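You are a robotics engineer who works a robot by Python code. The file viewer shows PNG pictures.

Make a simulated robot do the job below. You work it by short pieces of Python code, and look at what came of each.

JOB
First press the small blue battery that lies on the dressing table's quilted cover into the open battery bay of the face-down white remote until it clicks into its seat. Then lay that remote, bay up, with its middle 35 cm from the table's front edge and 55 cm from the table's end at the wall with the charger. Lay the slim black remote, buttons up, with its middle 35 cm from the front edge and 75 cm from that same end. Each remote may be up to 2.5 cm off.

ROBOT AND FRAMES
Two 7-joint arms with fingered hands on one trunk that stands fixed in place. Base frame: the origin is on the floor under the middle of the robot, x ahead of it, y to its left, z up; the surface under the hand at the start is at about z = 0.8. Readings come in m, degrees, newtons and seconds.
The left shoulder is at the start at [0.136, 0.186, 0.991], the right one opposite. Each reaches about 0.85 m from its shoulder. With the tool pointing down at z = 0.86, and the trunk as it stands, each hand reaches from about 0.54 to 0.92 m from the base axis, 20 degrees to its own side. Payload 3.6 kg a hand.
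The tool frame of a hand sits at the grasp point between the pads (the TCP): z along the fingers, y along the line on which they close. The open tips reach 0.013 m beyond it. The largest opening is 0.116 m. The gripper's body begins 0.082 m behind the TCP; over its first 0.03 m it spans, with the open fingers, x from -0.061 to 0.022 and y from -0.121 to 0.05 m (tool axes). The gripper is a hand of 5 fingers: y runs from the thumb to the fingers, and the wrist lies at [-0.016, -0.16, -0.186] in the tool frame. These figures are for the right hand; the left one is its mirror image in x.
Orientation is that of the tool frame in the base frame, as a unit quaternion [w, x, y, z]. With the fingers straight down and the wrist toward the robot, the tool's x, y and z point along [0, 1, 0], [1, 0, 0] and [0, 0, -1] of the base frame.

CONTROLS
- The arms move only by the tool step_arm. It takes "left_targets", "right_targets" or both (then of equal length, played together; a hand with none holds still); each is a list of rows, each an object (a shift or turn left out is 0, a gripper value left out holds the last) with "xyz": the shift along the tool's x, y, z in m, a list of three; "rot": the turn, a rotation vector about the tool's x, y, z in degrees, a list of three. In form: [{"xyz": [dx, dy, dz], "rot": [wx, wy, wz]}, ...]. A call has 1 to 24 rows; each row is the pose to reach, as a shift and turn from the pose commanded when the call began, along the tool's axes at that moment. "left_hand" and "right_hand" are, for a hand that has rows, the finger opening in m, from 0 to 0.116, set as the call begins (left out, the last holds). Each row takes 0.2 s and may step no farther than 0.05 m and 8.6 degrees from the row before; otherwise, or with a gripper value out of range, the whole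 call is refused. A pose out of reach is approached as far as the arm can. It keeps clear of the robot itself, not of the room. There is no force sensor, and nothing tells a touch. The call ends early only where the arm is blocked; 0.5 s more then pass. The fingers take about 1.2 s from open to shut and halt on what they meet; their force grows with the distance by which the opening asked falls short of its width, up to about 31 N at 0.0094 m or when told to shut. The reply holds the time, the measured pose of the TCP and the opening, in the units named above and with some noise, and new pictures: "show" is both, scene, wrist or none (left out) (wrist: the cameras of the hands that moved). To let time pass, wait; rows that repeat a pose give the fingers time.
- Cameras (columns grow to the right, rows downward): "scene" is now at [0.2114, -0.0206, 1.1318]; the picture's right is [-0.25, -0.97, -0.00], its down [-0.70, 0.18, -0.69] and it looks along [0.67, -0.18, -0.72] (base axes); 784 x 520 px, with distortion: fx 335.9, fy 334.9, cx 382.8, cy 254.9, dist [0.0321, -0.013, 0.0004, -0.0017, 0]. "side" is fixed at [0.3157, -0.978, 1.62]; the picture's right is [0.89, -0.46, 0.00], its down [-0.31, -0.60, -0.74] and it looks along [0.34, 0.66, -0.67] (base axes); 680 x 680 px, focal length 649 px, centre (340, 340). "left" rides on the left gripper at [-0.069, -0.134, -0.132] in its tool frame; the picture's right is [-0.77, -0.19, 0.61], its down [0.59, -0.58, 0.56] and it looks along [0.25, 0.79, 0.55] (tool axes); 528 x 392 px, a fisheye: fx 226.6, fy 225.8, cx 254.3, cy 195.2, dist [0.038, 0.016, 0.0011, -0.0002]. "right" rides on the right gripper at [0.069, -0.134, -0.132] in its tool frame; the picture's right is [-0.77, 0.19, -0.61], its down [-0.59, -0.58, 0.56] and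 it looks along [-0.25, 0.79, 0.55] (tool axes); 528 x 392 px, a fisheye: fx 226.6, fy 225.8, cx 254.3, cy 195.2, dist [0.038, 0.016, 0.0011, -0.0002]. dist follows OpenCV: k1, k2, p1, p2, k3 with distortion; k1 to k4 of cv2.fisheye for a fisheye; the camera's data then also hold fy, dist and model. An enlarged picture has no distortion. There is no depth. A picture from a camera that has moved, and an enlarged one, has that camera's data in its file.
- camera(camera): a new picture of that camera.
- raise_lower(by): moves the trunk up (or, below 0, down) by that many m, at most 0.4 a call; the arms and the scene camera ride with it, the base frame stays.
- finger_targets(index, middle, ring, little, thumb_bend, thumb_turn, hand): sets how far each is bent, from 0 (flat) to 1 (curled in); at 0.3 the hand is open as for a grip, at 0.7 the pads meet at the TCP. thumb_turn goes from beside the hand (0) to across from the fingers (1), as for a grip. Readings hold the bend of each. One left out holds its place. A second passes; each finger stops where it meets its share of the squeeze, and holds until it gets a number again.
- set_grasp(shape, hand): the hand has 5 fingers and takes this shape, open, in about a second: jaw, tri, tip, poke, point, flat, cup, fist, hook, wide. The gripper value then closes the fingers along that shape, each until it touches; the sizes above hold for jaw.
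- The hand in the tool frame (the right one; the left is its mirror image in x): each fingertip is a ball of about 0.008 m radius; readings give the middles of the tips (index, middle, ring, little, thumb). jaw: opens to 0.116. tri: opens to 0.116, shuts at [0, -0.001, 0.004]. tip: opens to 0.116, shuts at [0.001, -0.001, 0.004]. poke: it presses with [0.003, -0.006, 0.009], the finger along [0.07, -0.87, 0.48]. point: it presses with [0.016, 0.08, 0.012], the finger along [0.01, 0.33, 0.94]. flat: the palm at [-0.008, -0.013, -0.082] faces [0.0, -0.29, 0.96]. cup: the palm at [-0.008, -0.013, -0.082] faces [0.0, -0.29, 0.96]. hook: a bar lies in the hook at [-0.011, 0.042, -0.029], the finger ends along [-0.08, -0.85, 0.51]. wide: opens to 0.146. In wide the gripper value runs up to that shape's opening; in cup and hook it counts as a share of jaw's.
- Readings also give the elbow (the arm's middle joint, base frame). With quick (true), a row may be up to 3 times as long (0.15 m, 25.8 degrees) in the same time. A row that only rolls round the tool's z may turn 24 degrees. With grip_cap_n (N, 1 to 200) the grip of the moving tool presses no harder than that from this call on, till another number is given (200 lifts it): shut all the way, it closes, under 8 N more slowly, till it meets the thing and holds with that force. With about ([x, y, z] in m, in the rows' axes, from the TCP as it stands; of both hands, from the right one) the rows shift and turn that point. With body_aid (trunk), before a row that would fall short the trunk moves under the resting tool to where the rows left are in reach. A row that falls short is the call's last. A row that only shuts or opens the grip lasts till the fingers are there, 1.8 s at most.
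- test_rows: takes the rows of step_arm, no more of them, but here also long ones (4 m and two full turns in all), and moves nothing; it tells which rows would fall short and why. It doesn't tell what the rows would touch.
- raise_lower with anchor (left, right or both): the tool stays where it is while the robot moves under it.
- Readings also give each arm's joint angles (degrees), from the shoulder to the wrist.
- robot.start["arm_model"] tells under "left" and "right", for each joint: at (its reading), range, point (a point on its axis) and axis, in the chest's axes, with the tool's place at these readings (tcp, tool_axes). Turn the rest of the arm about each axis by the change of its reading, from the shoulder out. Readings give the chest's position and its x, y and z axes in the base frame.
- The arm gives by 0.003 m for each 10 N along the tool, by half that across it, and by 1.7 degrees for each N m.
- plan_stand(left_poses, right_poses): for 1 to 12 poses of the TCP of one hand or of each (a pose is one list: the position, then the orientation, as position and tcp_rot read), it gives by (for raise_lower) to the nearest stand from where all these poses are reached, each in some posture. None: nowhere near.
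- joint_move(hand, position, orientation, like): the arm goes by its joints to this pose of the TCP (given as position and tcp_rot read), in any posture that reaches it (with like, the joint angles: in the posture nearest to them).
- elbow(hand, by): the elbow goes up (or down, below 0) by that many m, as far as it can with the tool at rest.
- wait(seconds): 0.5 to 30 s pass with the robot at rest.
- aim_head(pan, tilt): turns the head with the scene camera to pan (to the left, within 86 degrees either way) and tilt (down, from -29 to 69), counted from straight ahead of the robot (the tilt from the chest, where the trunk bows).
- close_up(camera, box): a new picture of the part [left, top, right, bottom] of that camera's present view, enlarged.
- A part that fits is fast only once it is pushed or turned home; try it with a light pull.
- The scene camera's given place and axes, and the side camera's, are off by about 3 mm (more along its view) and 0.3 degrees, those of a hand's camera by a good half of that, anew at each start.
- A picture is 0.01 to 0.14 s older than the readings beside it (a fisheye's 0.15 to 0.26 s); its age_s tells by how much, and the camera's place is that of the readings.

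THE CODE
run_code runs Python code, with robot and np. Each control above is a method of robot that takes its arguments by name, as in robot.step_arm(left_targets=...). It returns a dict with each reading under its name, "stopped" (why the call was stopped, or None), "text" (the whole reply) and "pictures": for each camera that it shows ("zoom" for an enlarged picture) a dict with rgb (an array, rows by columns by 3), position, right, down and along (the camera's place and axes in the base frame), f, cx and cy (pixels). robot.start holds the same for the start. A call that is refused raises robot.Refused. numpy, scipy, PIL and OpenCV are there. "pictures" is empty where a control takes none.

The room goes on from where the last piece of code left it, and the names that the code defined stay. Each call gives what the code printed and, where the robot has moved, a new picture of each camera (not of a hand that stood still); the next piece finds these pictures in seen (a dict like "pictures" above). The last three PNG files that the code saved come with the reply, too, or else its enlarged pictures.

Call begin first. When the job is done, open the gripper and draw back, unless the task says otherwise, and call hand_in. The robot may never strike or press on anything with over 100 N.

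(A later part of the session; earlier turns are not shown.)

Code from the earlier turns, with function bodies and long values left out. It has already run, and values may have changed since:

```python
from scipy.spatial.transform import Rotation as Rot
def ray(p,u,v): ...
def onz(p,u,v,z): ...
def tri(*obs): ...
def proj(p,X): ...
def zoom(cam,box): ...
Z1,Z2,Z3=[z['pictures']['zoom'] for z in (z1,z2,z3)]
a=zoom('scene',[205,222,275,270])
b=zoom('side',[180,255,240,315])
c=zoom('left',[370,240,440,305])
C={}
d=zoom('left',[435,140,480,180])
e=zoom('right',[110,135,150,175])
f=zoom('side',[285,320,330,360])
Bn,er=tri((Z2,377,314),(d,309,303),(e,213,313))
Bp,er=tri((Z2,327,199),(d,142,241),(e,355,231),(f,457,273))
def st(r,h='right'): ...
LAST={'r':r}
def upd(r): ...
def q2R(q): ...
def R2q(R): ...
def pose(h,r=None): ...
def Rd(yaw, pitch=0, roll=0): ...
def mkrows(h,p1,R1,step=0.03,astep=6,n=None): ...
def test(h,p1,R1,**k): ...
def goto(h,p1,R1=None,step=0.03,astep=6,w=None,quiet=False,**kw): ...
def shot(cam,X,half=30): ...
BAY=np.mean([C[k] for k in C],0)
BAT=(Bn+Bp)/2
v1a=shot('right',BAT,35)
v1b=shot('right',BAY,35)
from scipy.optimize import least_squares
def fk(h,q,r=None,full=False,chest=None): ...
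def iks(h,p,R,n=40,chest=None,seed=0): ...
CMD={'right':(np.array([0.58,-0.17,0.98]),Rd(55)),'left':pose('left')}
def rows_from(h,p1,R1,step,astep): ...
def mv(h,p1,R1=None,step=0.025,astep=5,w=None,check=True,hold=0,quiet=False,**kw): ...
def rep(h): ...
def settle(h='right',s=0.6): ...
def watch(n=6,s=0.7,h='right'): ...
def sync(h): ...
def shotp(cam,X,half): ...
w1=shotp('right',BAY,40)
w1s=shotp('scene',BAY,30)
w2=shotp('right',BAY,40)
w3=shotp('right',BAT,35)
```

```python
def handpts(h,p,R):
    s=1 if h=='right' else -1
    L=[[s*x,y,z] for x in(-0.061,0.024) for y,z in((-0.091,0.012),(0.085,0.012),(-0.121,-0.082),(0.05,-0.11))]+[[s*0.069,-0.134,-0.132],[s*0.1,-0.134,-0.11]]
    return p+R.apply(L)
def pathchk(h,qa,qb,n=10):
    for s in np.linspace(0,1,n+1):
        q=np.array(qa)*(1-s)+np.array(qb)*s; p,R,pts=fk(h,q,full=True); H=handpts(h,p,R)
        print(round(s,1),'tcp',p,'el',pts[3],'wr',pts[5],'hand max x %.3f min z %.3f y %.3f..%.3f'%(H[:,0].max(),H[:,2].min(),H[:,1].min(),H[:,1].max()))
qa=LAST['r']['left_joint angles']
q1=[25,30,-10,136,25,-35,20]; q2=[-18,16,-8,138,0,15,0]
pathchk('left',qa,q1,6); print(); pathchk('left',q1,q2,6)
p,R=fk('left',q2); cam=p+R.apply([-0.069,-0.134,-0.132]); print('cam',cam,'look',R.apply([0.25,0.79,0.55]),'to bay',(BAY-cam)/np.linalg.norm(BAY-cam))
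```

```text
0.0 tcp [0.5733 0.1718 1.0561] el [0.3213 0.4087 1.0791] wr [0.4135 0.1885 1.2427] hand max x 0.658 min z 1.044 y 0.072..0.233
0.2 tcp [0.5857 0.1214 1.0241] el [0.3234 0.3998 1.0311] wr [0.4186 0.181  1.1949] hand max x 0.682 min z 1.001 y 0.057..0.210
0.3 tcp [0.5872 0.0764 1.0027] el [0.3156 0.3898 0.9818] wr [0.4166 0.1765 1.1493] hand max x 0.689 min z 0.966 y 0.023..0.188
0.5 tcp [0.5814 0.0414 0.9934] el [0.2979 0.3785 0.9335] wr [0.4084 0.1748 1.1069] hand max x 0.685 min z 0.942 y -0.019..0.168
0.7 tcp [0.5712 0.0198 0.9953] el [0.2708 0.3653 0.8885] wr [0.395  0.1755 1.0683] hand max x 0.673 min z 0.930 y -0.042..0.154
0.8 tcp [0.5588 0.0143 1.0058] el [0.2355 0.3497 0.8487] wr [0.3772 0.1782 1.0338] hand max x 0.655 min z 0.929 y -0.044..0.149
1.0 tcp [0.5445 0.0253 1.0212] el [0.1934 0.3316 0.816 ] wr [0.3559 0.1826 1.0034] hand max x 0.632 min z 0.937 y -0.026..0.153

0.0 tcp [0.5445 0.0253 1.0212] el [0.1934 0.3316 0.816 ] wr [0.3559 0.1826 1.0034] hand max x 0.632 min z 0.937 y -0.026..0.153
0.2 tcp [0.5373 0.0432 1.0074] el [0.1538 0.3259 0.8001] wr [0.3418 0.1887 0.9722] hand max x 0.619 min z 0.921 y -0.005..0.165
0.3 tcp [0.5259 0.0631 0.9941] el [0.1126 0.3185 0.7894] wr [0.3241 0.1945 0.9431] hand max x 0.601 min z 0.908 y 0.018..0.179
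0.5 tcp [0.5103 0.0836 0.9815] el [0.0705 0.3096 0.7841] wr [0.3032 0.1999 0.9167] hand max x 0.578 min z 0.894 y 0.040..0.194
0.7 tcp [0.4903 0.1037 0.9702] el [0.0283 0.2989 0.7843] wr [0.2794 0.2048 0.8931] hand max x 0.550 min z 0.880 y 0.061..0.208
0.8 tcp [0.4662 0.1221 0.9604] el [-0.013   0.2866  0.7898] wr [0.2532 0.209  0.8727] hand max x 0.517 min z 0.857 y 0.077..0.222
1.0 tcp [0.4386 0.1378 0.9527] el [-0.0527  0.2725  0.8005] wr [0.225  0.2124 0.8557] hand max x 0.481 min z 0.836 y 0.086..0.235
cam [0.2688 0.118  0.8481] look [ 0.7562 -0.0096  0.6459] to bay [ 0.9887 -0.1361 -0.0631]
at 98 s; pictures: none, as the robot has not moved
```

```python
q1=[25,30,5,136,15,-30,10]; q2=[-32,18,8,136,0,30,0]
pathchk('left',qa,q1,5); print(); pathchk('left',q1,q2,6)
def jm(h,q):
    p,R=fk(h,q); r=upd(robot.joint_move(hand=h,position=[float(v) for v in p],orientation=R2q(R),like=[float(v) for v in q])); CMD[h]=(p,R); print(r['stopped'],r[h+'_elbow']); rep(h); return r
r=jm('left',q1)
```

```text
0.0 tcp [0.5733 0.1718 1.0561] el [0.3213 0.4087 1.0791] wr [0.4135 0.1885 1.2427] hand max x 0.658 min z 1.044 y 0.072..0.233
0.2 tcp [0.5962 0.119  1.0461] el [0.3222 0.3987 1.0225] wr [0.4147 0.1877 1.1977] hand max x 0.694 min z 1.014 y 0.062..0.213
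0.4 tcp [0.6066 0.0861 1.0528] el [0.3092 0.3874 0.9646] wr [0.4098 0.1935 1.1545] hand max x 0.707 min z 1.001 y 0.033..0.200
0.6 tcp [0.6076 0.0811 1.0712] el [0.2825 0.374  0.9092] wr [0.399  0.2049 1.1131] hand max x 0.700 min z 1.004 y 0.026..0.202
0.8 tcp [0.599  0.1057 1.0931] el [0.2432 0.3579 0.8599] wr [0.3821 0.2207 1.0735] hand max x 0.675 min z 1.010 y 0.054..0.221
1.0 tcp [0.5771 0.1538 1.1109] el [0.1937 0.3382 0.8198] wr [0.3586 0.2391 1.036 ] hand max x 0.629 min z 1.009 y 0.106..0.256

0.0 tcp [0.5771 0.1538 1.1109] el [0.1937 0.3382 0.8198] wr [0.3586 0.2391 1.036 ] hand max x 0.629 min z 1.009 y 0.106..0.256
0.2 tcp [0.5623 0.1742 1.073 ] el [0.1414 0.3357 0.8022] wr [0.343  0.2513 0.9919] hand max x 0.610 min z 0.966 y 0.125..0.273
0.3 tcp [0.5399 0.1942 1.0374] el [0.0867 0.3307 0.7934] wr [0.3199 0.263  0.951 ] hand max x 0.584 min z 0.926 y 0.139..0.289
0.5 tcp [0.5104 0.2126 1.0052] el [0.0314 0.3228 0.7936] wr [0.2898 0.2737 0.9144] hand max x 0.551 min z 0.888 y 0.153..0.305
0.7 tcp [0.4745 0.2281 0.9774] el [-0.0228  0.3122  0.8028] wr [0.2537 0.2831 0.8833] hand max x 0.511 min z 0.854 y 0.167..0.318
0.8 tcp [0.4333 0.2398 0.9547] el [-0.0743  0.2987  0.8207] wr [0.2125 0.2909 0.8585] hand max x 0.466 min z 0.825 y 0.179..0.329
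1.0 tcp [0.3882 0.2469 0.9379] el [-0.1215  0.2825  0.8466] wr [0.1675 0.2966 0.8408] hand max x 0.422 min z 0.803 y 0.190..0.338
Traceback (most recent call last):
  File "code28", line 6, in <module>
    r=jm('left',q1)
  File "code28", line 5, in jm
    p,R=fk(h,q); r=upd(robot.joint_move(hand=h,position=[float(v) for v in p],orientation=R2q(R),like=[float(v) for v in q])); CMD[h]=(p,R); print(r['stopped'],r[h+'_elbow']); rep(h); return r
                       ~~~~~~~~~~~~~~~~^^^^^^^^^^^^^^^^^^^^^^^^^^^^^^^^^^^^^^^^^^^^^^^^^^^^^^^^^^^^^^^^^^^^^^^^^^^^^^^^^^^^^
Refused: it found no way there; nothing moved
at 98 s; pictures: scene, side
```

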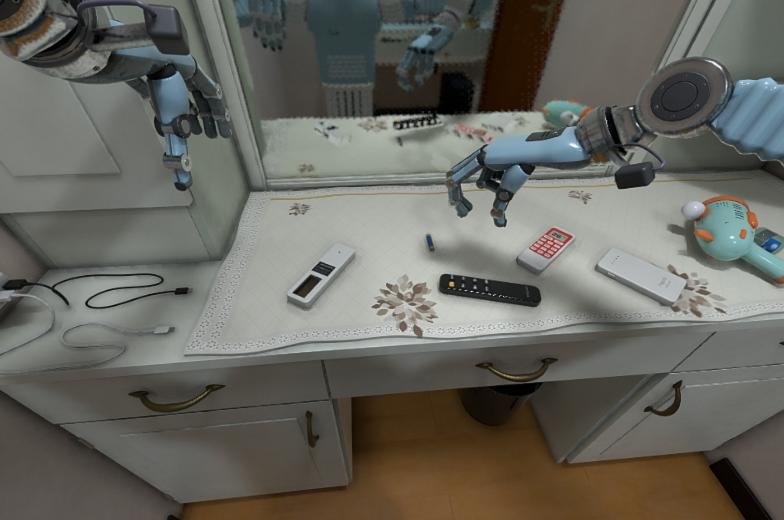

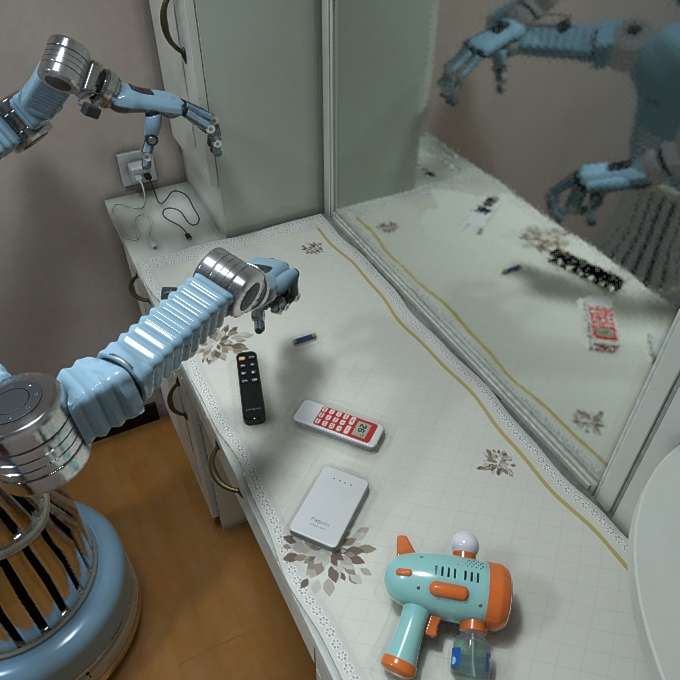

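```python
q1=[30,32,0,122,20,-30,15]; q2=[-30,22,8,122,0,55,0]
pathchk('left',qa,q1,4); print(); pathchk('left',q1,q2,6)
p,R=fk('left',q1); print(test('left',p,R,n=8))
p,R=fk('left',q2); print(test('left',p,R,n=12))
```

```text
0.0 tcp [0.5733 0.1718 1.0561] el [0.3213 0.4087 1.0791] wr [0.4135 0.1885 1.2427] hand max x 0.658 min z 1.044 y 0.072..0.233
0.2 tcp [0.6113 0.1165 1.0418] el [0.3223 0.3959 1.0139] wr [0.4294 0.1923 1.1895] hand max x 0.709 min z 1.006 y 0.064..0.213
0.5 tcp [0.636  0.0904 1.0422] el [0.305  0.381  0.9475] wr [0.4368 0.2028 1.1335] hand max x 0.736 min z 0.984 y 0.039..0.205
0.8 tcp [0.6489 0.1009 1.0477] el [0.27   0.363  0.8858] wr [0.4347 0.219  1.0753] hand max x 0.739 min z 0.975 y 0.051..0.216
1.0 tcp [0.6461 0.1449 1.0476] el [0.2198 0.3409 0.8338] wr [0.4211 0.2396 1.0154] hand max x 0.718 min z 0.963 y 0.101..0.249

0.0 tcp [0.6461 0.1449 1.0476] el [0.2198 0.3409 0.8338] wr [0.4211 0.2396 1.0154] hand max x 0.718 min z 0.963 y 0.101..0.249
0.2 tcp [0.6243 0.1729 1.0171] el [0.1668 0.342  0.8122] wr [0.4003 0.2587 0.9615] hand max x 0.687 min z 0.929 y 0.126..0.272
0.3 tcp [0.5905 0.1998 0.9888] el [0.1105 0.3405 0.7999] wr [0.3697 0.277  0.9118] hand max x 0.643 min z 0.892 y 0.148..0.296
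0.5 tcp [0.5456 0.2228 0.9639] el [0.0528 0.336  0.7973] wr [0.3303 0.2941 0.868 ] hand max x 0.588 min z 0.848 y 0.168..0.318
0.7 tcp [0.4909 0.2395 0.9434] el [-0.0044  0.3285  0.8046] wr [0.2831 0.3095 0.8315] hand max x 0.523 min z 0.810 y 0.187..0.336
0.8 tcp [0.4284 0.2486 0.9284] el [-0.0593  0.318   0.8213] wr [0.2295 0.3226 0.8035] hand max x 0.451 min z 0.779 y 0.196..0.349
1.0 tcp [0.3599 0.2496 0.9193] el [-0.1101  0.3044  0.8471] wr [0.1711 0.3331 0.7851] hand max x 0.373 min z 0.757 y 0.191..0.357
every row is in reach
left fingertips at the last pose, as now bent (base frame): [[0.68, 0.122, 1.1], [0.686, 0.14, 1.101], [0.688, 0.158, 1.105], [0.677, 0.178, 1.116], [0.616, 0.159, 0.989]]
left hand would fall short: row 3, 4, 5, 6, 7, 8, 9, 10, 11, 12 (row 3: joint 4 at its end (1 is at the shoulder); short by 0.013 m and 4.0 degrees; another posture of the arm reaches the last pose; with body_aid the robot looks for a place from which the rows are in reach)
left fingertips at the last pose, as now bent (base frame): [[0.366, 0.213, 0.974], [0.366, 0.23, 0.982], [0.361, 0.246, 0.99], [0.341, 0.261, 0.997], [0.363, 0.279, 0.858]]
at 98 s; pictures: scene, side
```

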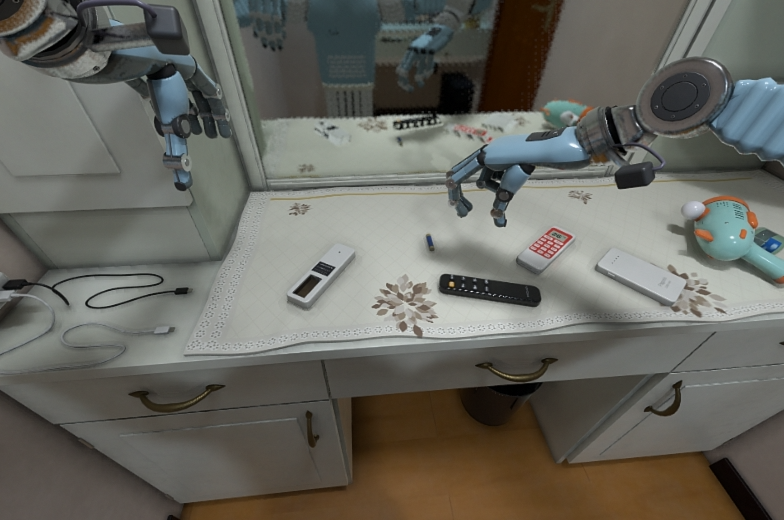

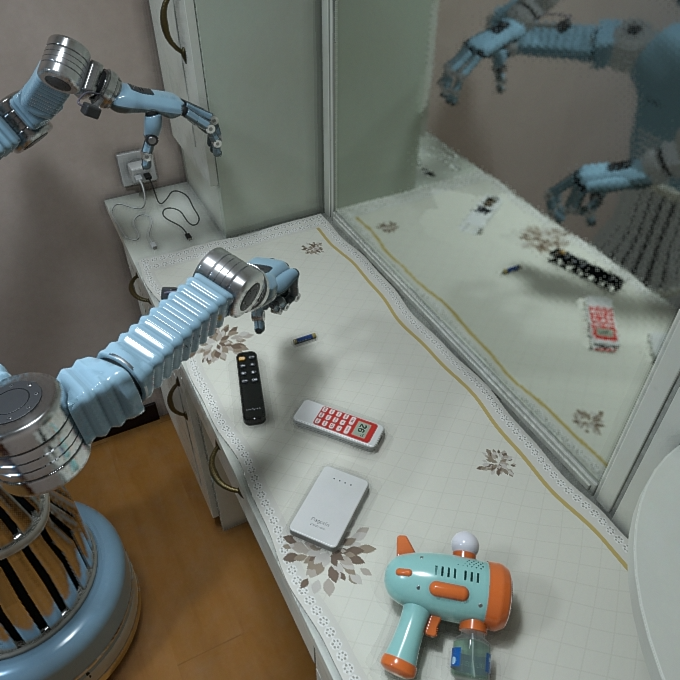

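```python
q1=[35,35,-8,128,25,-25,20]; q15=[5,24,0,128,10,35,5]; q2=[-30,22,8,128,0,55,0]
pathchk('left',qa,q1,4); print(); pathchk('left',q1,q15,4); print(); pathchk('left',q15,q2,4)
try: r=jm('left',q1)
except robot.Refused as ex: print(ex)
```

```text
0.0 tcp [0.5733 0.1718 1.0561] el [0.3213 0.4087 1.0791] wr [0.4135 0.1885 1.2427] hand max x 0.658 min z 1.044 y 0.072..0.233
0.2 tcp [0.6023 0.1008 1.0429] el [0.3237 0.3965 1.0202] wr [0.4229 0.1839 1.1897] hand max x 0.702 min z 1.007 y 0.054..0.202
0.5 tcp [0.6115 0.0505 1.0509] el [0.3111 0.3825 0.96  ] wr [0.4238 0.184  1.1379] hand max x 0.713 min z 0.992 y -0.007..0.176
0.8 tcp [0.6059 0.0309 1.0742] el [0.284  0.366  0.9026] wr [0.4171 0.1883 1.0882] hand max x 0.698 min z 0.998 y -0.026..0.163
1.0 tcp [0.5869 0.044  1.1021] el [0.2439 0.3463 0.8519] wr [0.4031 0.1961 1.0412] hand max x 0.659 min z 1.014 y -0.006..0.170

0.0 tcp [0.5869 0.044  1.1021] el [0.2439 0.3463 0.8519] wr [0.4031 0.1961 1.0412] hand max x 0.659 min z 1.014 y -0.006..0.170
0.2 tcp [0.5683 0.0693 1.1074] el [0.2068 0.3418 0.8277] wr [0.3941 0.2093 1.0042] hand max x 0.626 min z 0.999 y 0.025..0.187
0.5 tcp [0.5403 0.0993 1.1084] el [0.1666 0.3357 0.8086] wr [0.38   0.2228 0.9681] hand max x 0.580 min z 0.972 y 0.059..0.209
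0.8 tcp [0.5025 0.1298 1.1048] el [0.124  0.3279 0.7952] wr [0.361  0.2363 0.9337] hand max x 0.549 min z 0.946 y 0.092..0.233
1.0 tcp [0.4553 0.1567 1.0967] el [0.0802 0.3184 0.7876] wr [0.3371 0.2495 0.9016] hand max x 0.509 min z 0.920 y 0.113..0.256

0.0 tcp [0.4553 0.1567 1.0967] el [0.0802 0.3184 0.7876] wr [0.3371 0.2495 0.9016] hand max x 0.509 min z 0.920 y 0.113..0.256
0.2 tcp [0.4365 0.1801 1.0577] el [0.0298 0.3183 0.7918] wr [0.304  0.2694 0.8704] hand max x 0.482 min z 0.882 y 0.136..0.281
0.5 tcp [0.4117 0.1999 1.022 ] el [-0.0195  0.3159  0.8034] wr [0.2656 0.288  0.8446] hand max x 0.448 min z 0.847 y 0.152..0.304
0.8 tcp [0.3819 0.2161 0.9904] el [-0.0665  0.3113  0.8219] wr [0.2228 0.305  0.8248] hand max x 0.410 min z 0.816 y 0.163..0.323
1.0 tcp [0.348  0.2285 0.9631] el [-0.1101  0.3044  0.8471] wr [0.1767 0.3202 0.8119] hand max x 0.368 min z 0.791 y 0.170..0.339
it found no way there; nothing moved
at 98 s; pictures: scene, side
```

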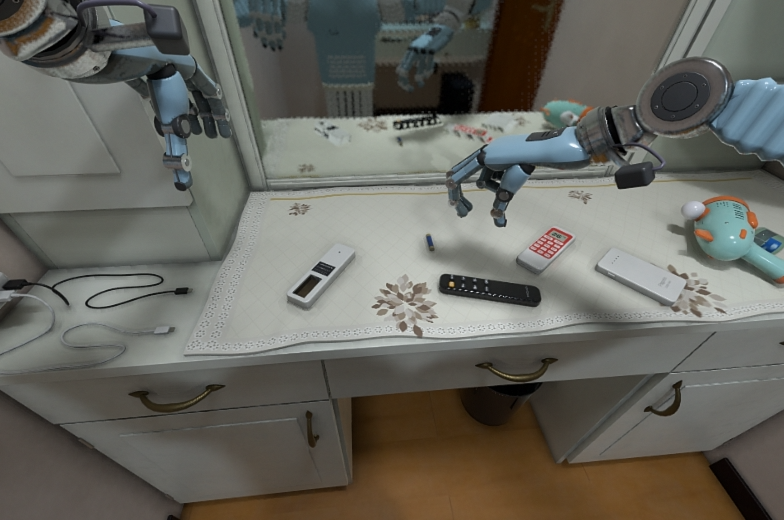

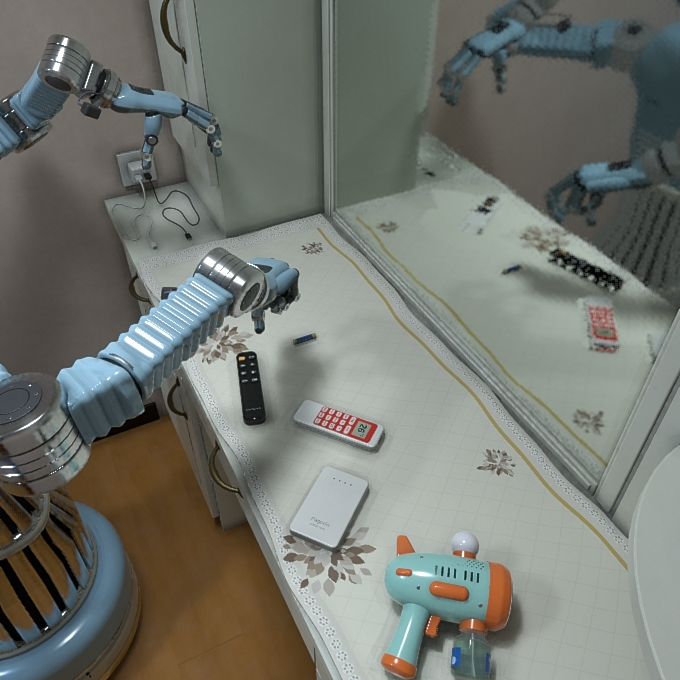

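```python
sync('left')
p,R=fk('left',[55,50,-15,124,42,-63,37]); print(p)
r=mv('left',p,R,step=0.02,astep=5); print(r['left_elbow'])
r=upd(robot.elbow(hand='left',by=-0.12)); rep('left'); print(r['left_elbow'])
```

```text
[0.6126 0.0547 1.0557]
left at [0.6138 0.0559 1.0556] err [ 1.2  1.2 -0.1] ang [ 0.05  0.18 -0.12] w 0.1157 q [57.3, 55.8, -19.8, 124.3, 42.3, -59.1, 42.6] chest [0.058, -0.0001, 1.0785]
[0.305, 0.4001, 0.9862]
left at [0.6136 0.0554 1.0555] err [ 1.   0.7 -0.2] ang [-0.16  0.08 -0.2 ] w 0.1157 q [53.2, 13.7, 8.8, 124.0, 32.0, -87.3, 5.3] chest [0.0575, 0.0001, 1.0785]
[0.3256, 0.2226, 0.8705]
at 101 s; pictures: scene, left, side
```

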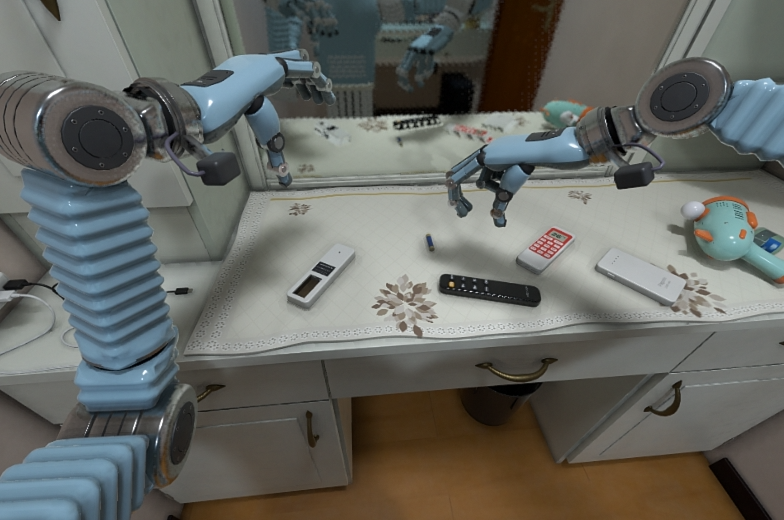

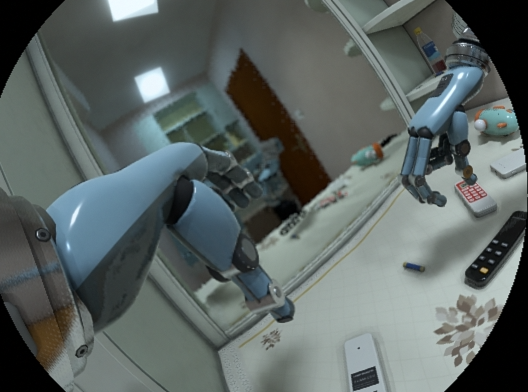

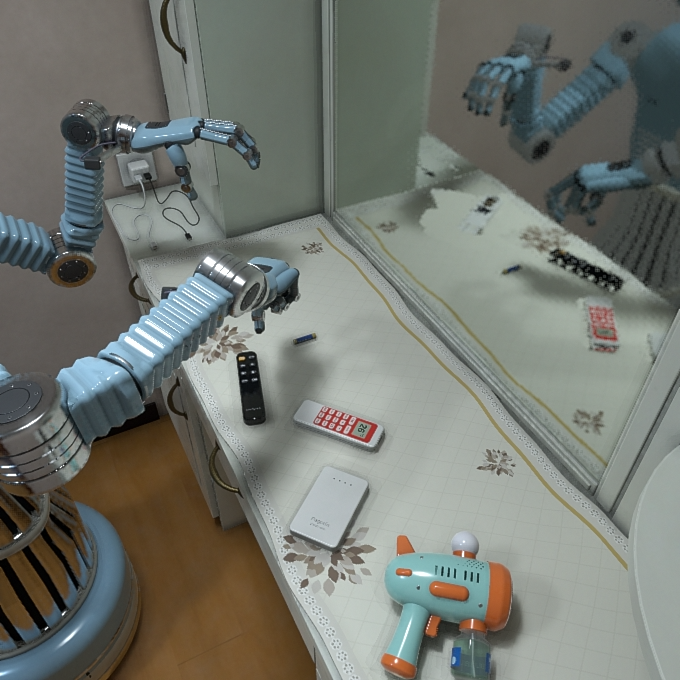

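```python
def follow(h,qb,frac=1.0):
    qa=np.array(LAST['r'][h+'_joint angles']); qb=qa+(np.array(qb)-qa)*frac
    n=int(np.ceil(np.abs(qb-qa).max()/3.0)); n=min(max(n,2),24)
    p0,Ra=fk(h,qa); rows=[]
    for k in range(1,n+1):
        p,R=fk(h,qa+(qb-qa)*k/n)
        rows.append({'xyz':[float(v) for v in Ra.inv().apply(p-p0)],'rot':[float(v) for v in (Ra.inv()*R).as_rotvec(degrees=True)]})
    t=robot.test_rows(**{h+'_targets':rows})['text']
    if not t.startswith('every'): print('NOT MOVED',t); return None
    r=upd(robot.step_arm(**{h+'_targets':rows})); sync(h); rep(h); print(r['stopped'],'elbow',r[h+'_elbow']); return r
q15=[8,20,3,130,10,20,0]
pathchk('left',LAST['r']['left_joint angles'],q15,5)
r=follow('left',q15,0.5)
if r: r=follow('left',q15)
```

```text
0.0 tcp [0.6119 0.0548 1.0564] el [0.3255 0.225  0.8709] wr [0.422  0.1868 1.141 ] hand max x 0.713 min z 0.997 y -0.002..0.179
0.2 tcp [0.6357 0.0846 1.0655] el [0.2878 0.2435 0.8388] wr [0.4196 0.1995 1.0927] hand max x 0.726 min z 0.991 y 0.037..0.197
0.4 tcp [0.6359 0.1191 1.0767] el [0.2449 0.2604 0.8131] wr [0.4099 0.212  1.0458] hand max x 0.710 min z 0.993 y 0.076..0.219
0.6 tcp [0.6114 0.1491 1.088 ] el [0.1978 0.2754 0.7944] wr [0.3934 0.2241 1.0014] hand max x 0.664 min z 0.995 y 0.092..0.240
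0.8 tcp [0.564  0.1681 1.0969] el [0.1478 0.2883 0.7833] wr [0.3705 0.2354 0.9603] hand max x 0.593 min z 0.964 y 0.106..0.257
1.0 tcp [0.4972 0.1738 1.1004] el [0.0961 0.2988 0.78  ] wr [0.3417 0.2456 0.9235] hand max x 0.530 min z 0.935 y 0.117..0.267
left at [0.628  0.1358 1.0836] err [0. 0. 0.] ang [0. 0. 0.] w 0.1157 q [31.2, 13.5, 8.4, 126.9, 25.5, -35.2, -4.3] chest [0.0582, -0.0018, 1.0782]
None elbow [0.2241, 0.2497, 0.7968]
left at [0.4985 0.1717 1.097 ] err [0. 0. 0.] ang [0. 0. 0.] w 0.1157 q [7.7, 23.1, 0.9, 130.1, 21.1, 21.0, -10.8] chest [0.0584, -0.0018, 1.0781]
None elbow [0.0964, 0.3126, 0.7834]
at 109 s; pictures: scene, left, side
```

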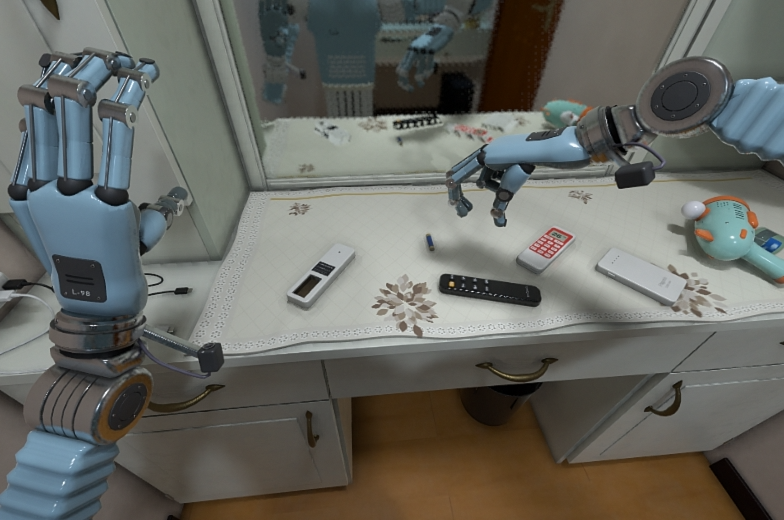

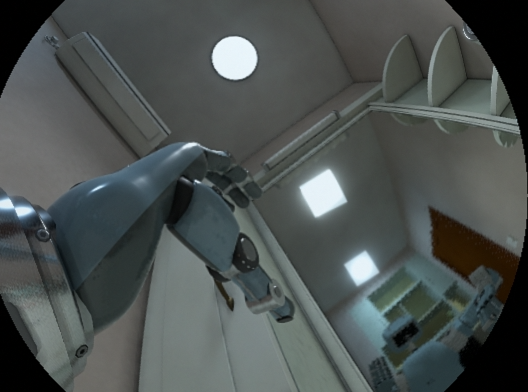

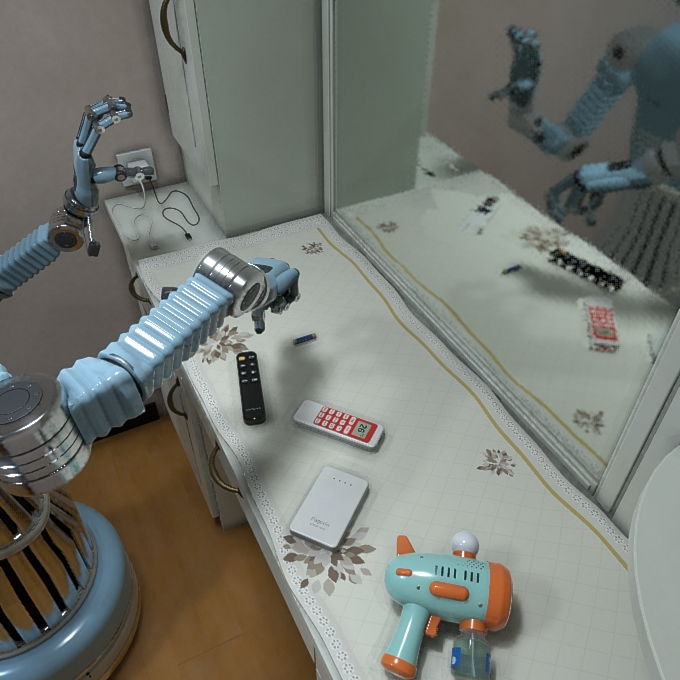

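```python
q2=[-28,22,5,128,10,52,-5]
r=follow('left',q2,0.5)
if r: r=follow('left',q2)
sync('right')
r=mv('right',[0.668,-0.151,0.88],Rd(89),step=0.015); watch(5,0.8)
```

```text
left at [0.4444 0.2202 1.0219] err [0. 0. 0.] ang [0. 0. 0.] w 0.1157 q [-9.9, 24.1, 2.0, 128.7, 18.0, 37.1, -10.4] chest [0.0583, -0.0017, 1.0781]
None elbow [-0.0036, 0.3205, 0.8006]
left at [0.3623 0.2453 0.969 ] err [0. 0. 0.] ang [0. 0. 0.] w 0.1157 q [-28.3, 25.5, 3.3, 127.9, 14.1, 53.0, -9.1] chest [0.0582, -0.0018, 1.0782]
None elbow [-0.099, 0.3207, 0.85]
right at [ 0.6647 -0.1527  0.8823] err [-3.3 -1.7  2.3] ang [ 0.34  0.11 -0.08] w 0.0393 q [85.4, 44.5, -53.1, 32.9, 122.1, -88.0, -84.4] chest [0.0581, -0.0017, 1.0782]
116.4 err [-3.3 -1.6  2.1] chest [0.0582, -0.0016, 1.0782] pitch 11.0 qL [-28.3, 25.5, 3.2, 127.9, 14.2, 53.0, -9.1] qR [85.4, 44.4, -53.0, 32.8, 122.1, -88.0, -84.4]
117.2 err [-3.2 -1.4  2.2] chest [0.0582, -0.0016, 1.0782] pitch 11.0 qL [-28.3, 25.5, 3.2, 127.9, 14.2, 53.0, -9.1] qR [85.4, 44.4, -53.0, 32.9, 122.1, -88.0, -84.4]
118.0 err [-3.3 -1.5  2.2] chest [0.0582, -0.0016, 1.0782] pitch 11.0 qL [-28.3, 25.5, 3.2, 127.9, 14.2, 53.0, -9.1] qR [85.4, 44.4, -53.0, 32.9, 122.1, -88.0, -84.4]
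118.8 err [-3.3 -1.5  2.2] chest [0.0582, -0.0016, 1.0782] pitch 11.0 qL [-28.3, 25.5, 3.2, 127.9, 14.2, 53.0, -9.1] qR [85.4, 44.4, -53.0, 32.9, 122.1, -88.0, -84.4]
119.6 err [-3.2 -1.5  2.2] chest [0.0582, -0.0016, 1.0782] pitch 11.0 qL [-28.3, 25.5, 3.2, 127.9, 14.2, 53.0, -9.1] qR [85.4, 44.4, -53.0, 32.9, 122.1, -88.0, -84.4]
at 120 s; pictures: scene, right, left, side
```

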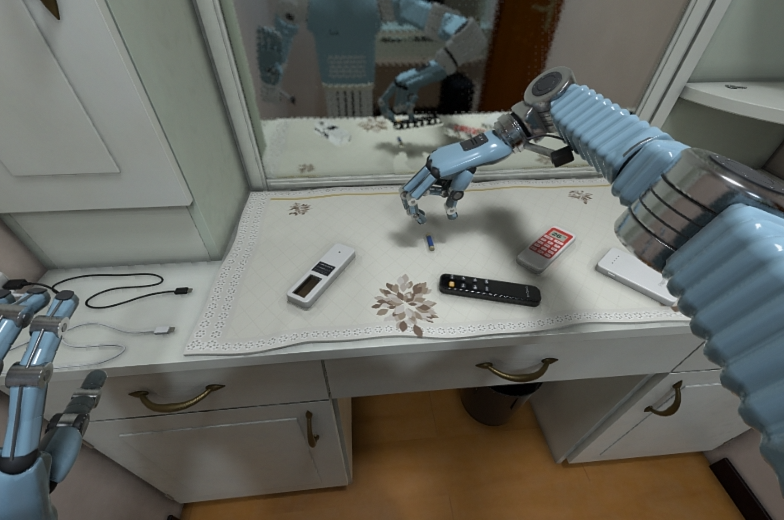

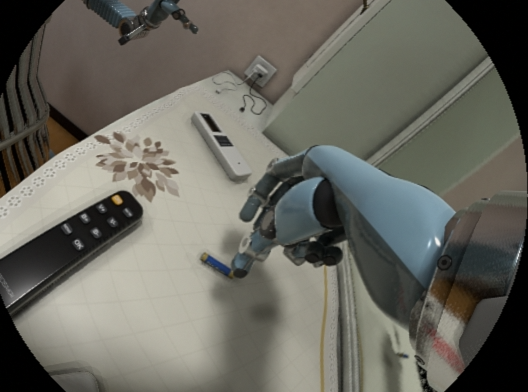

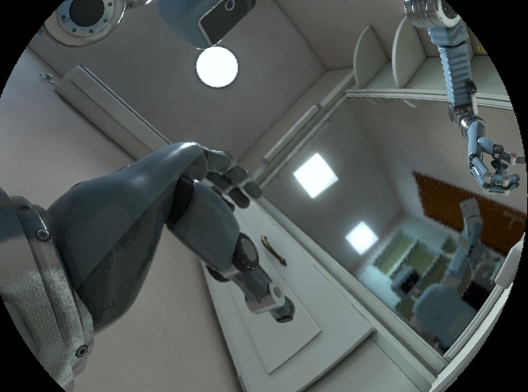

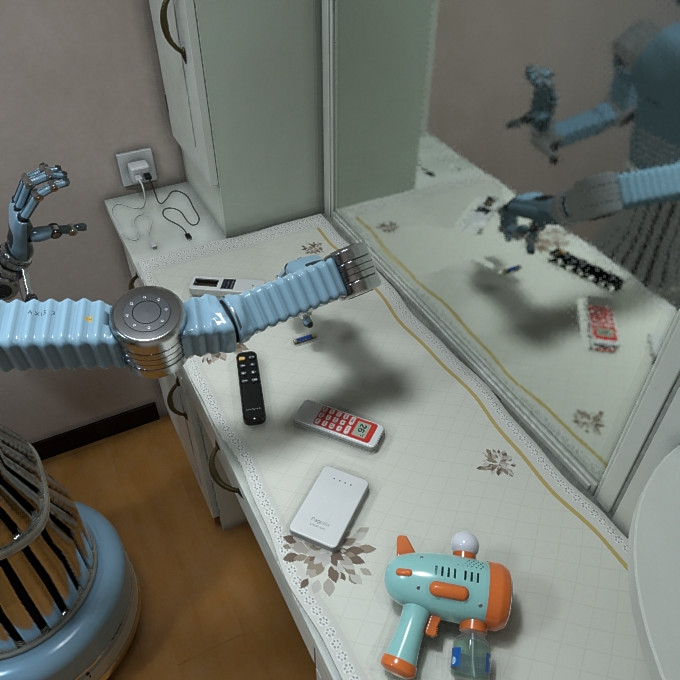

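```python
r=upd(robot.raise_lower(by=-0.04,anchor='right')); sync('right'); sync('left'); print(pose('left')[0])
r=mv('right',[0.678,-0.141,0.875],Rd(89),step=0.015); watch(3,0.8)
w5=shotp('right',BAT,40); w5b=shotp('right',BAY,30); w5s=shotp('scene',BAT,30)
```

```text
[0.3626 0.2456 0.9292]
right at [ 0.6775 -0.1414  0.8751] err [-0.5 -0.4  0.1] ang [ 0.23 -0.12 -0.08] w 0.0393 q [90.2, 46.7, -53.5, 36.3, 122.9, -88.2, -80.1] chest [0.0711, -0.0004, 1.0393]
122.6 err [-0.1  0.  -0.3] chest [0.0711, -0.0003, 1.0393] pitch 13.6 qL [-28.2, 20.9, 6.3, 128.8, 8.9, 53.8, -3.5] qR [90.2, 46.7, -53.5, 36.4, 122.9, -88.1, -80.1]
123.4 err [-0.1 -0.1 -0.3] chest [0.0711, -0.0003, 1.0393] pitch 13.6 qL [-28.2, 20.9, 6.3, 128.8, 8.9, 53.8, -3.5] qR [90.2, 46.7, -53.5, 36.4, 122.9, -88.1, -80.1]
124.2 err [-0.2  0.  -0.3] chest [0.0711, -0.0003, 1.0393] pitch 13.6 qL [-28.2, 20.9, 6.3, 128.8, 8.9, 53.8, -3.5] qR [90.2, 46.7, -53.5, 36.4, 122.9, -88.1, -80.1]
at 124 s; pictures: scene, right, left, side, 202_zoom.png, 204_zoom.png, 206_zoom.png
```

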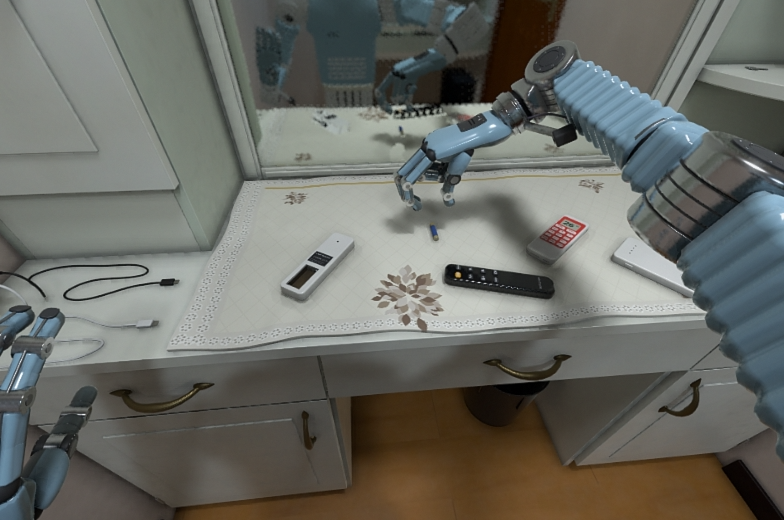

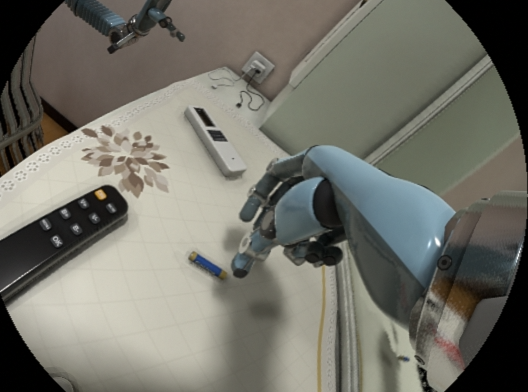

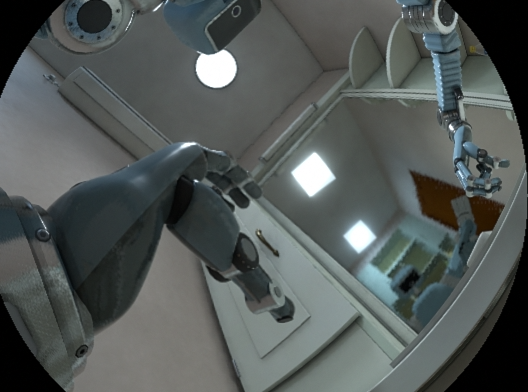

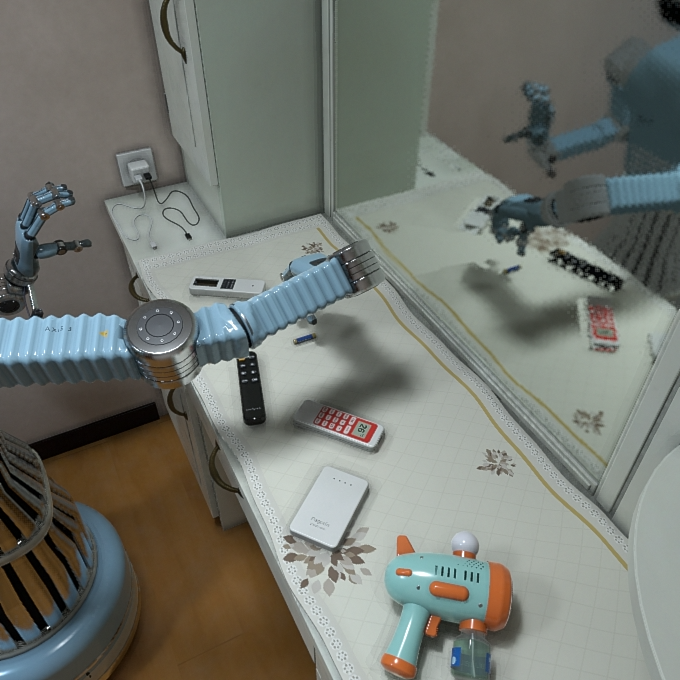

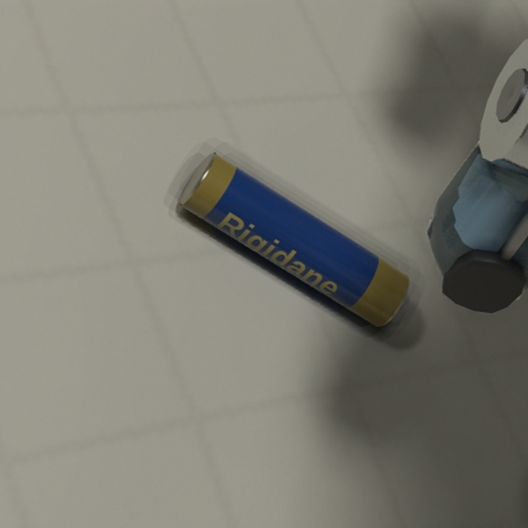

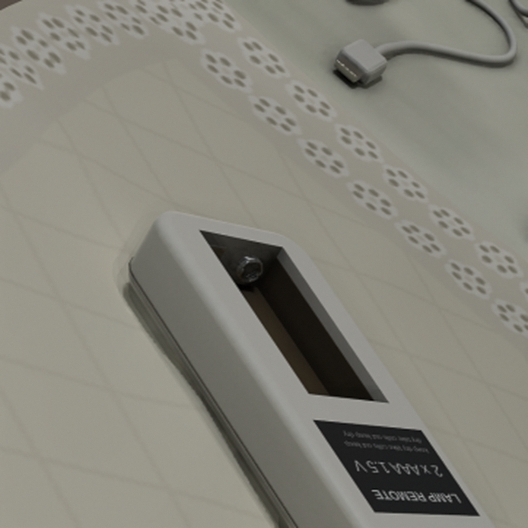

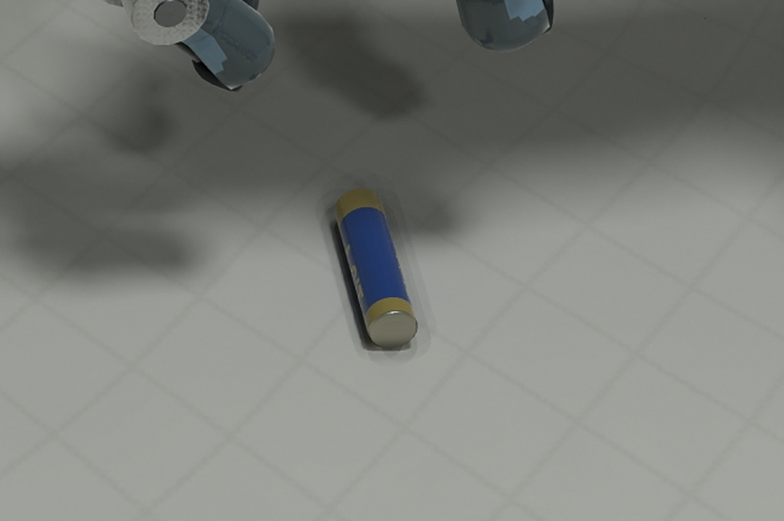

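```python
OBS=[('right',v1b,{'NL':(253,246),'NR':(220,284),'FR':(404,362),'FL':(424,323)}),
('right',v1a,{'Bn':(215,272),'Bp':(355,225)}),
('right',w1,{'NL':(215,119),'NR':(155,226),'FR':(379,370),'FL':(421,257)}),
('right',w2,{'NL':(143,231),'NR':(208,371),'FR':(405,172),'FL':(347,64)}),
('right',w3,{'Bn':(231,343),'Bp':(317,138)}),
('right',e,{'Bn':(213,313),'Bp':(355,231)}),
('right',w5,{'Bn':(197,179),'Bp':(392,301)}),
('right',w5b,{'NL':(283,246),'NR':(199,230),'FR':(310,393),'FL':(388,402)}),
('scene',w1s,{'FL':(399,159),'FR':(501,200),'NR':(344,370),'NL':(235,323)}),
('scene',a,{'FL':(378,95),'FR':(550,135),'NR':(307,410),'NL':(123,362)}),
('scene',Z2,{'Bn':(377,314),'Bp':(327,199)}),
('scene',w5s,{'Bn':(392,329),'Bp':(359,206)}),
('side',b,{'FL':(447,279),'FR':(415,362),'NR':(142,343),'NL':(179,260)}),
('side',f,{'Bp':(457,273)}),
('left',c,{'FL':(137,168),'FR':(235,171),'NR':(264,344),'NL':(156,332)}),
('left',d,{'Bn':(309,303),'Bp':(142,241)})]
names=['NL','NR','FR','FL','Bn','Bp']; cams=['right','scene','side','left']
def corr(p,dx):
    A=np.stack([p['right'],p['down'],p['along']],1); q=dict(p)
    q['position']=p['position']+A@dx[:3]; A2=A@Rot.from_rotvec(dx[3:]).as_matrix()
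    q['right'],q['down'],q['along']=A2.T; return q
def resid(x,verbose=False):
    X=dict(zip(names,x[:18].reshape(6,3))); D=dict(zip(cams,x[18:].reshape(4,6))); out=[]
    for cam,p,o in OBS:
        q=corr(p,D[cam])
        for k,uv in o.items():
            o_,d_=ray(q,*uv); v=X[k]-o_; e_=(v-d_*(v@d_)); out+=list(e_/0.0005)
            if verbose: print(cam,k,np.round(e_*1000,2))
    for cam in cams:
        s=1 if cam in('scene','side') else 0.55
        out+=list(D[cam][:3]/(0.003*s))+list(D[cam][3:]/np.radians(0.3*s))
    return np.array(out)
x0=np.r_[np.concatenate([C['NL'],C['NR'],C['FR'],C['FL'],Bn,Bp]),np.zeros(24)]
s=least_squares(resid,x0,x_scale=0.001); resid(s.x,True)
X=dict(zip(names,s.x[:18].reshape(6,3))); DC=dict(zip(cams,s.x[18:].reshape(4,6)))
for k in X: print(k,X[k])
for k in DC: print(k,DC[k][:3]*1000,np.degrees(DC[k][3:]))
print(np.sqrt(np.diag(np.linalg.inv(s.jac.T@s.jac)))[:18]*1000)
```

```text
right NL [-0.22  0.17  0.11]
right NR [-0.17 -0.03 -0.1 ]
right FR [-0.86 -0.06 -0.54]
right FL [-0.4  -0.11 -0.37]
right Bn [-0.45 -0.04 -0.37]
right Bp [-0.53  0.21 -0.45]
right NL [-0.53  0.08 -0.25]
right NR [-0.41  0.02 -0.19]
right FR [0.17 0.34 0.21]
right FL [-0.4   0.4  -0.14]
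right NL [ 0.07 -0.16  0.06]
right NR [-0.09 -0.21  0.07]
right FR [ 0.26 -0.31  0.25]
right FL [ 0.17 -0.46  0.26]
right Bn [ 0.57 -0.18  0.37]
right Bp [ 0.53 -0.49  0.55]
right Bn [0.11 0.24 0.2 ]
right Bp [0.15 0.23 0.25]
right Bn [-0.19 -0.14 -0.13]
right Bp [-0.08 -0.34 -0.25]
right NL [0.55 0.16 0.14]
right NR [0.44 0.21 0.24]
right FR [ 0.36  0.04 -0.  ]
right FL [0.71 0.17 0.24]
scene FL [0.08 0.04 0.09]
scene FR [ 0.02 -0.28 -0.02]
scene NR [ 0.04 -0.03  0.03]
scene NL [ 0.08 -0.16  0.03]
scene FL [0.02 0.17 0.08]
scene FR [-0.01  0.11  0.01]
scene NR [-0.06  0.02 -0.05]
scene NL [-0.08  0.07 -0.05]
scene Bn [0.08 0.07 0.08]
scene Bp [-0.19 -0.1  -0.25]
scene Bn [ 0.04 -0.23  0.13]
scene Bp [ 0.03  0.34 -0.08]
side FL [ 0.01 -0.08 -0.1 ]
side FR [-0.09  0.06  0.05]
side NR [ 0.15 -0.04 -0.02]
side NL [ 0.02 -0.06 -0.07]
side Bp [-0.07  0.15  0.12]
left FL [-0.2  -0.13 -0.07]
left FR [0.15 0.1  0.04]
left NR [0.08 0.05 0.02]
left NL [ 0.1  -0.1   0.03]
left Bn [-0.15  0.28 -0.27]
left Bp [0.16 0.   0.1 ]
NL [0.5446 0.104  0.8263]
NR [0.5312 0.0831 0.8265]
FR [0.5723 0.0566 0.8262]
FL [0.5857 0.0773 0.8258]
Bn [ 0.6497 -0.1476  0.8104]
Bp [ 0.6926 -0.1485  0.8101]
right [ 1.6122  0.0031 -1.4858] [ 0.0287 -0.3632  0.0184]
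scene [1.3323 0.4628 1.3532] [ 0.0546  0.165  -0.2183]
side [-0.001  -0.8248  1.4181] [ 0.0441  0.1662 -0.0907]
left [-1.0111  1.2894  2.7101] [-0.0711 -0.214   0.1133]
[0.3557 0.3624 1.3441 0.3593 0.3429 1.3224 0.3504 0.3155 1.3101 0.3502 0.3282 1.3296 0.3944 0.3087 1.3293 0.3978 0.3064 1.3671]
at 124 s; pictures: none, as the robot has not moved
```

```python
BAT=(X['Bn']+X['Bp'])/2; BAY=np.mean([X[k] for k in names[:4]],0)
def cz(cam,Xp,half):
    z=corr(shot(cam,Xp,half),DC[cam]); return z
r=mv('right',[0.671,-0.1475,0.85],Rd(88.8),step=0.01,w=0.03)
r=mv('right',[0.671,-0.1475,0.826],step=0.006); settle()
print(LAST['r']['right_fingertips'])
z1=cz('right',BAT,40); z2=cz('scene',BAT,30)
```

```text
right at [ 0.6719 -0.1487  0.85  ] err [ 0.9 -1.2  0. ] ang [ 0.23 -0.23 -0.28] w 0.0289 q [86.2, 48.3, -52.5, 40.7, 122.6, -85.8, -80.4] chest [0.0711, -0.0003, 1.0393]
right at [ 0.6711 -0.1478  0.8247] err [ 0.1 -0.3 -1.3] ang [ 0.23 -0.   -0.28] w 0.0289 q [84.2, 47.1, -52.2, 39.8, 121.9, -84.7, -82.3] chest [0.0712, -0.0004, 1.0392]
right at [ 0.672  -0.1474  0.8268] err [1.  0.1 0.8] ang [ 0.23 -0.12 -0.28] w 0.0289 q [84.2, 47.1, -52.2, 39.8, 121.9, -84.7, -82.3] chest [0.0711, -0.0003, 1.0393]
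[[0.0099, 0.0238, 0.0052], [-0.0089, 0.0223, 0.0041], [-0.0257, -0.0272, -0.0508], [-0.0359, -0.029, -0.0596], [-0.0001, -0.0228, 0.0044]]
at 127 s; pictures: scene, right, side, 214_zoom.png, 216_zoom.png
```

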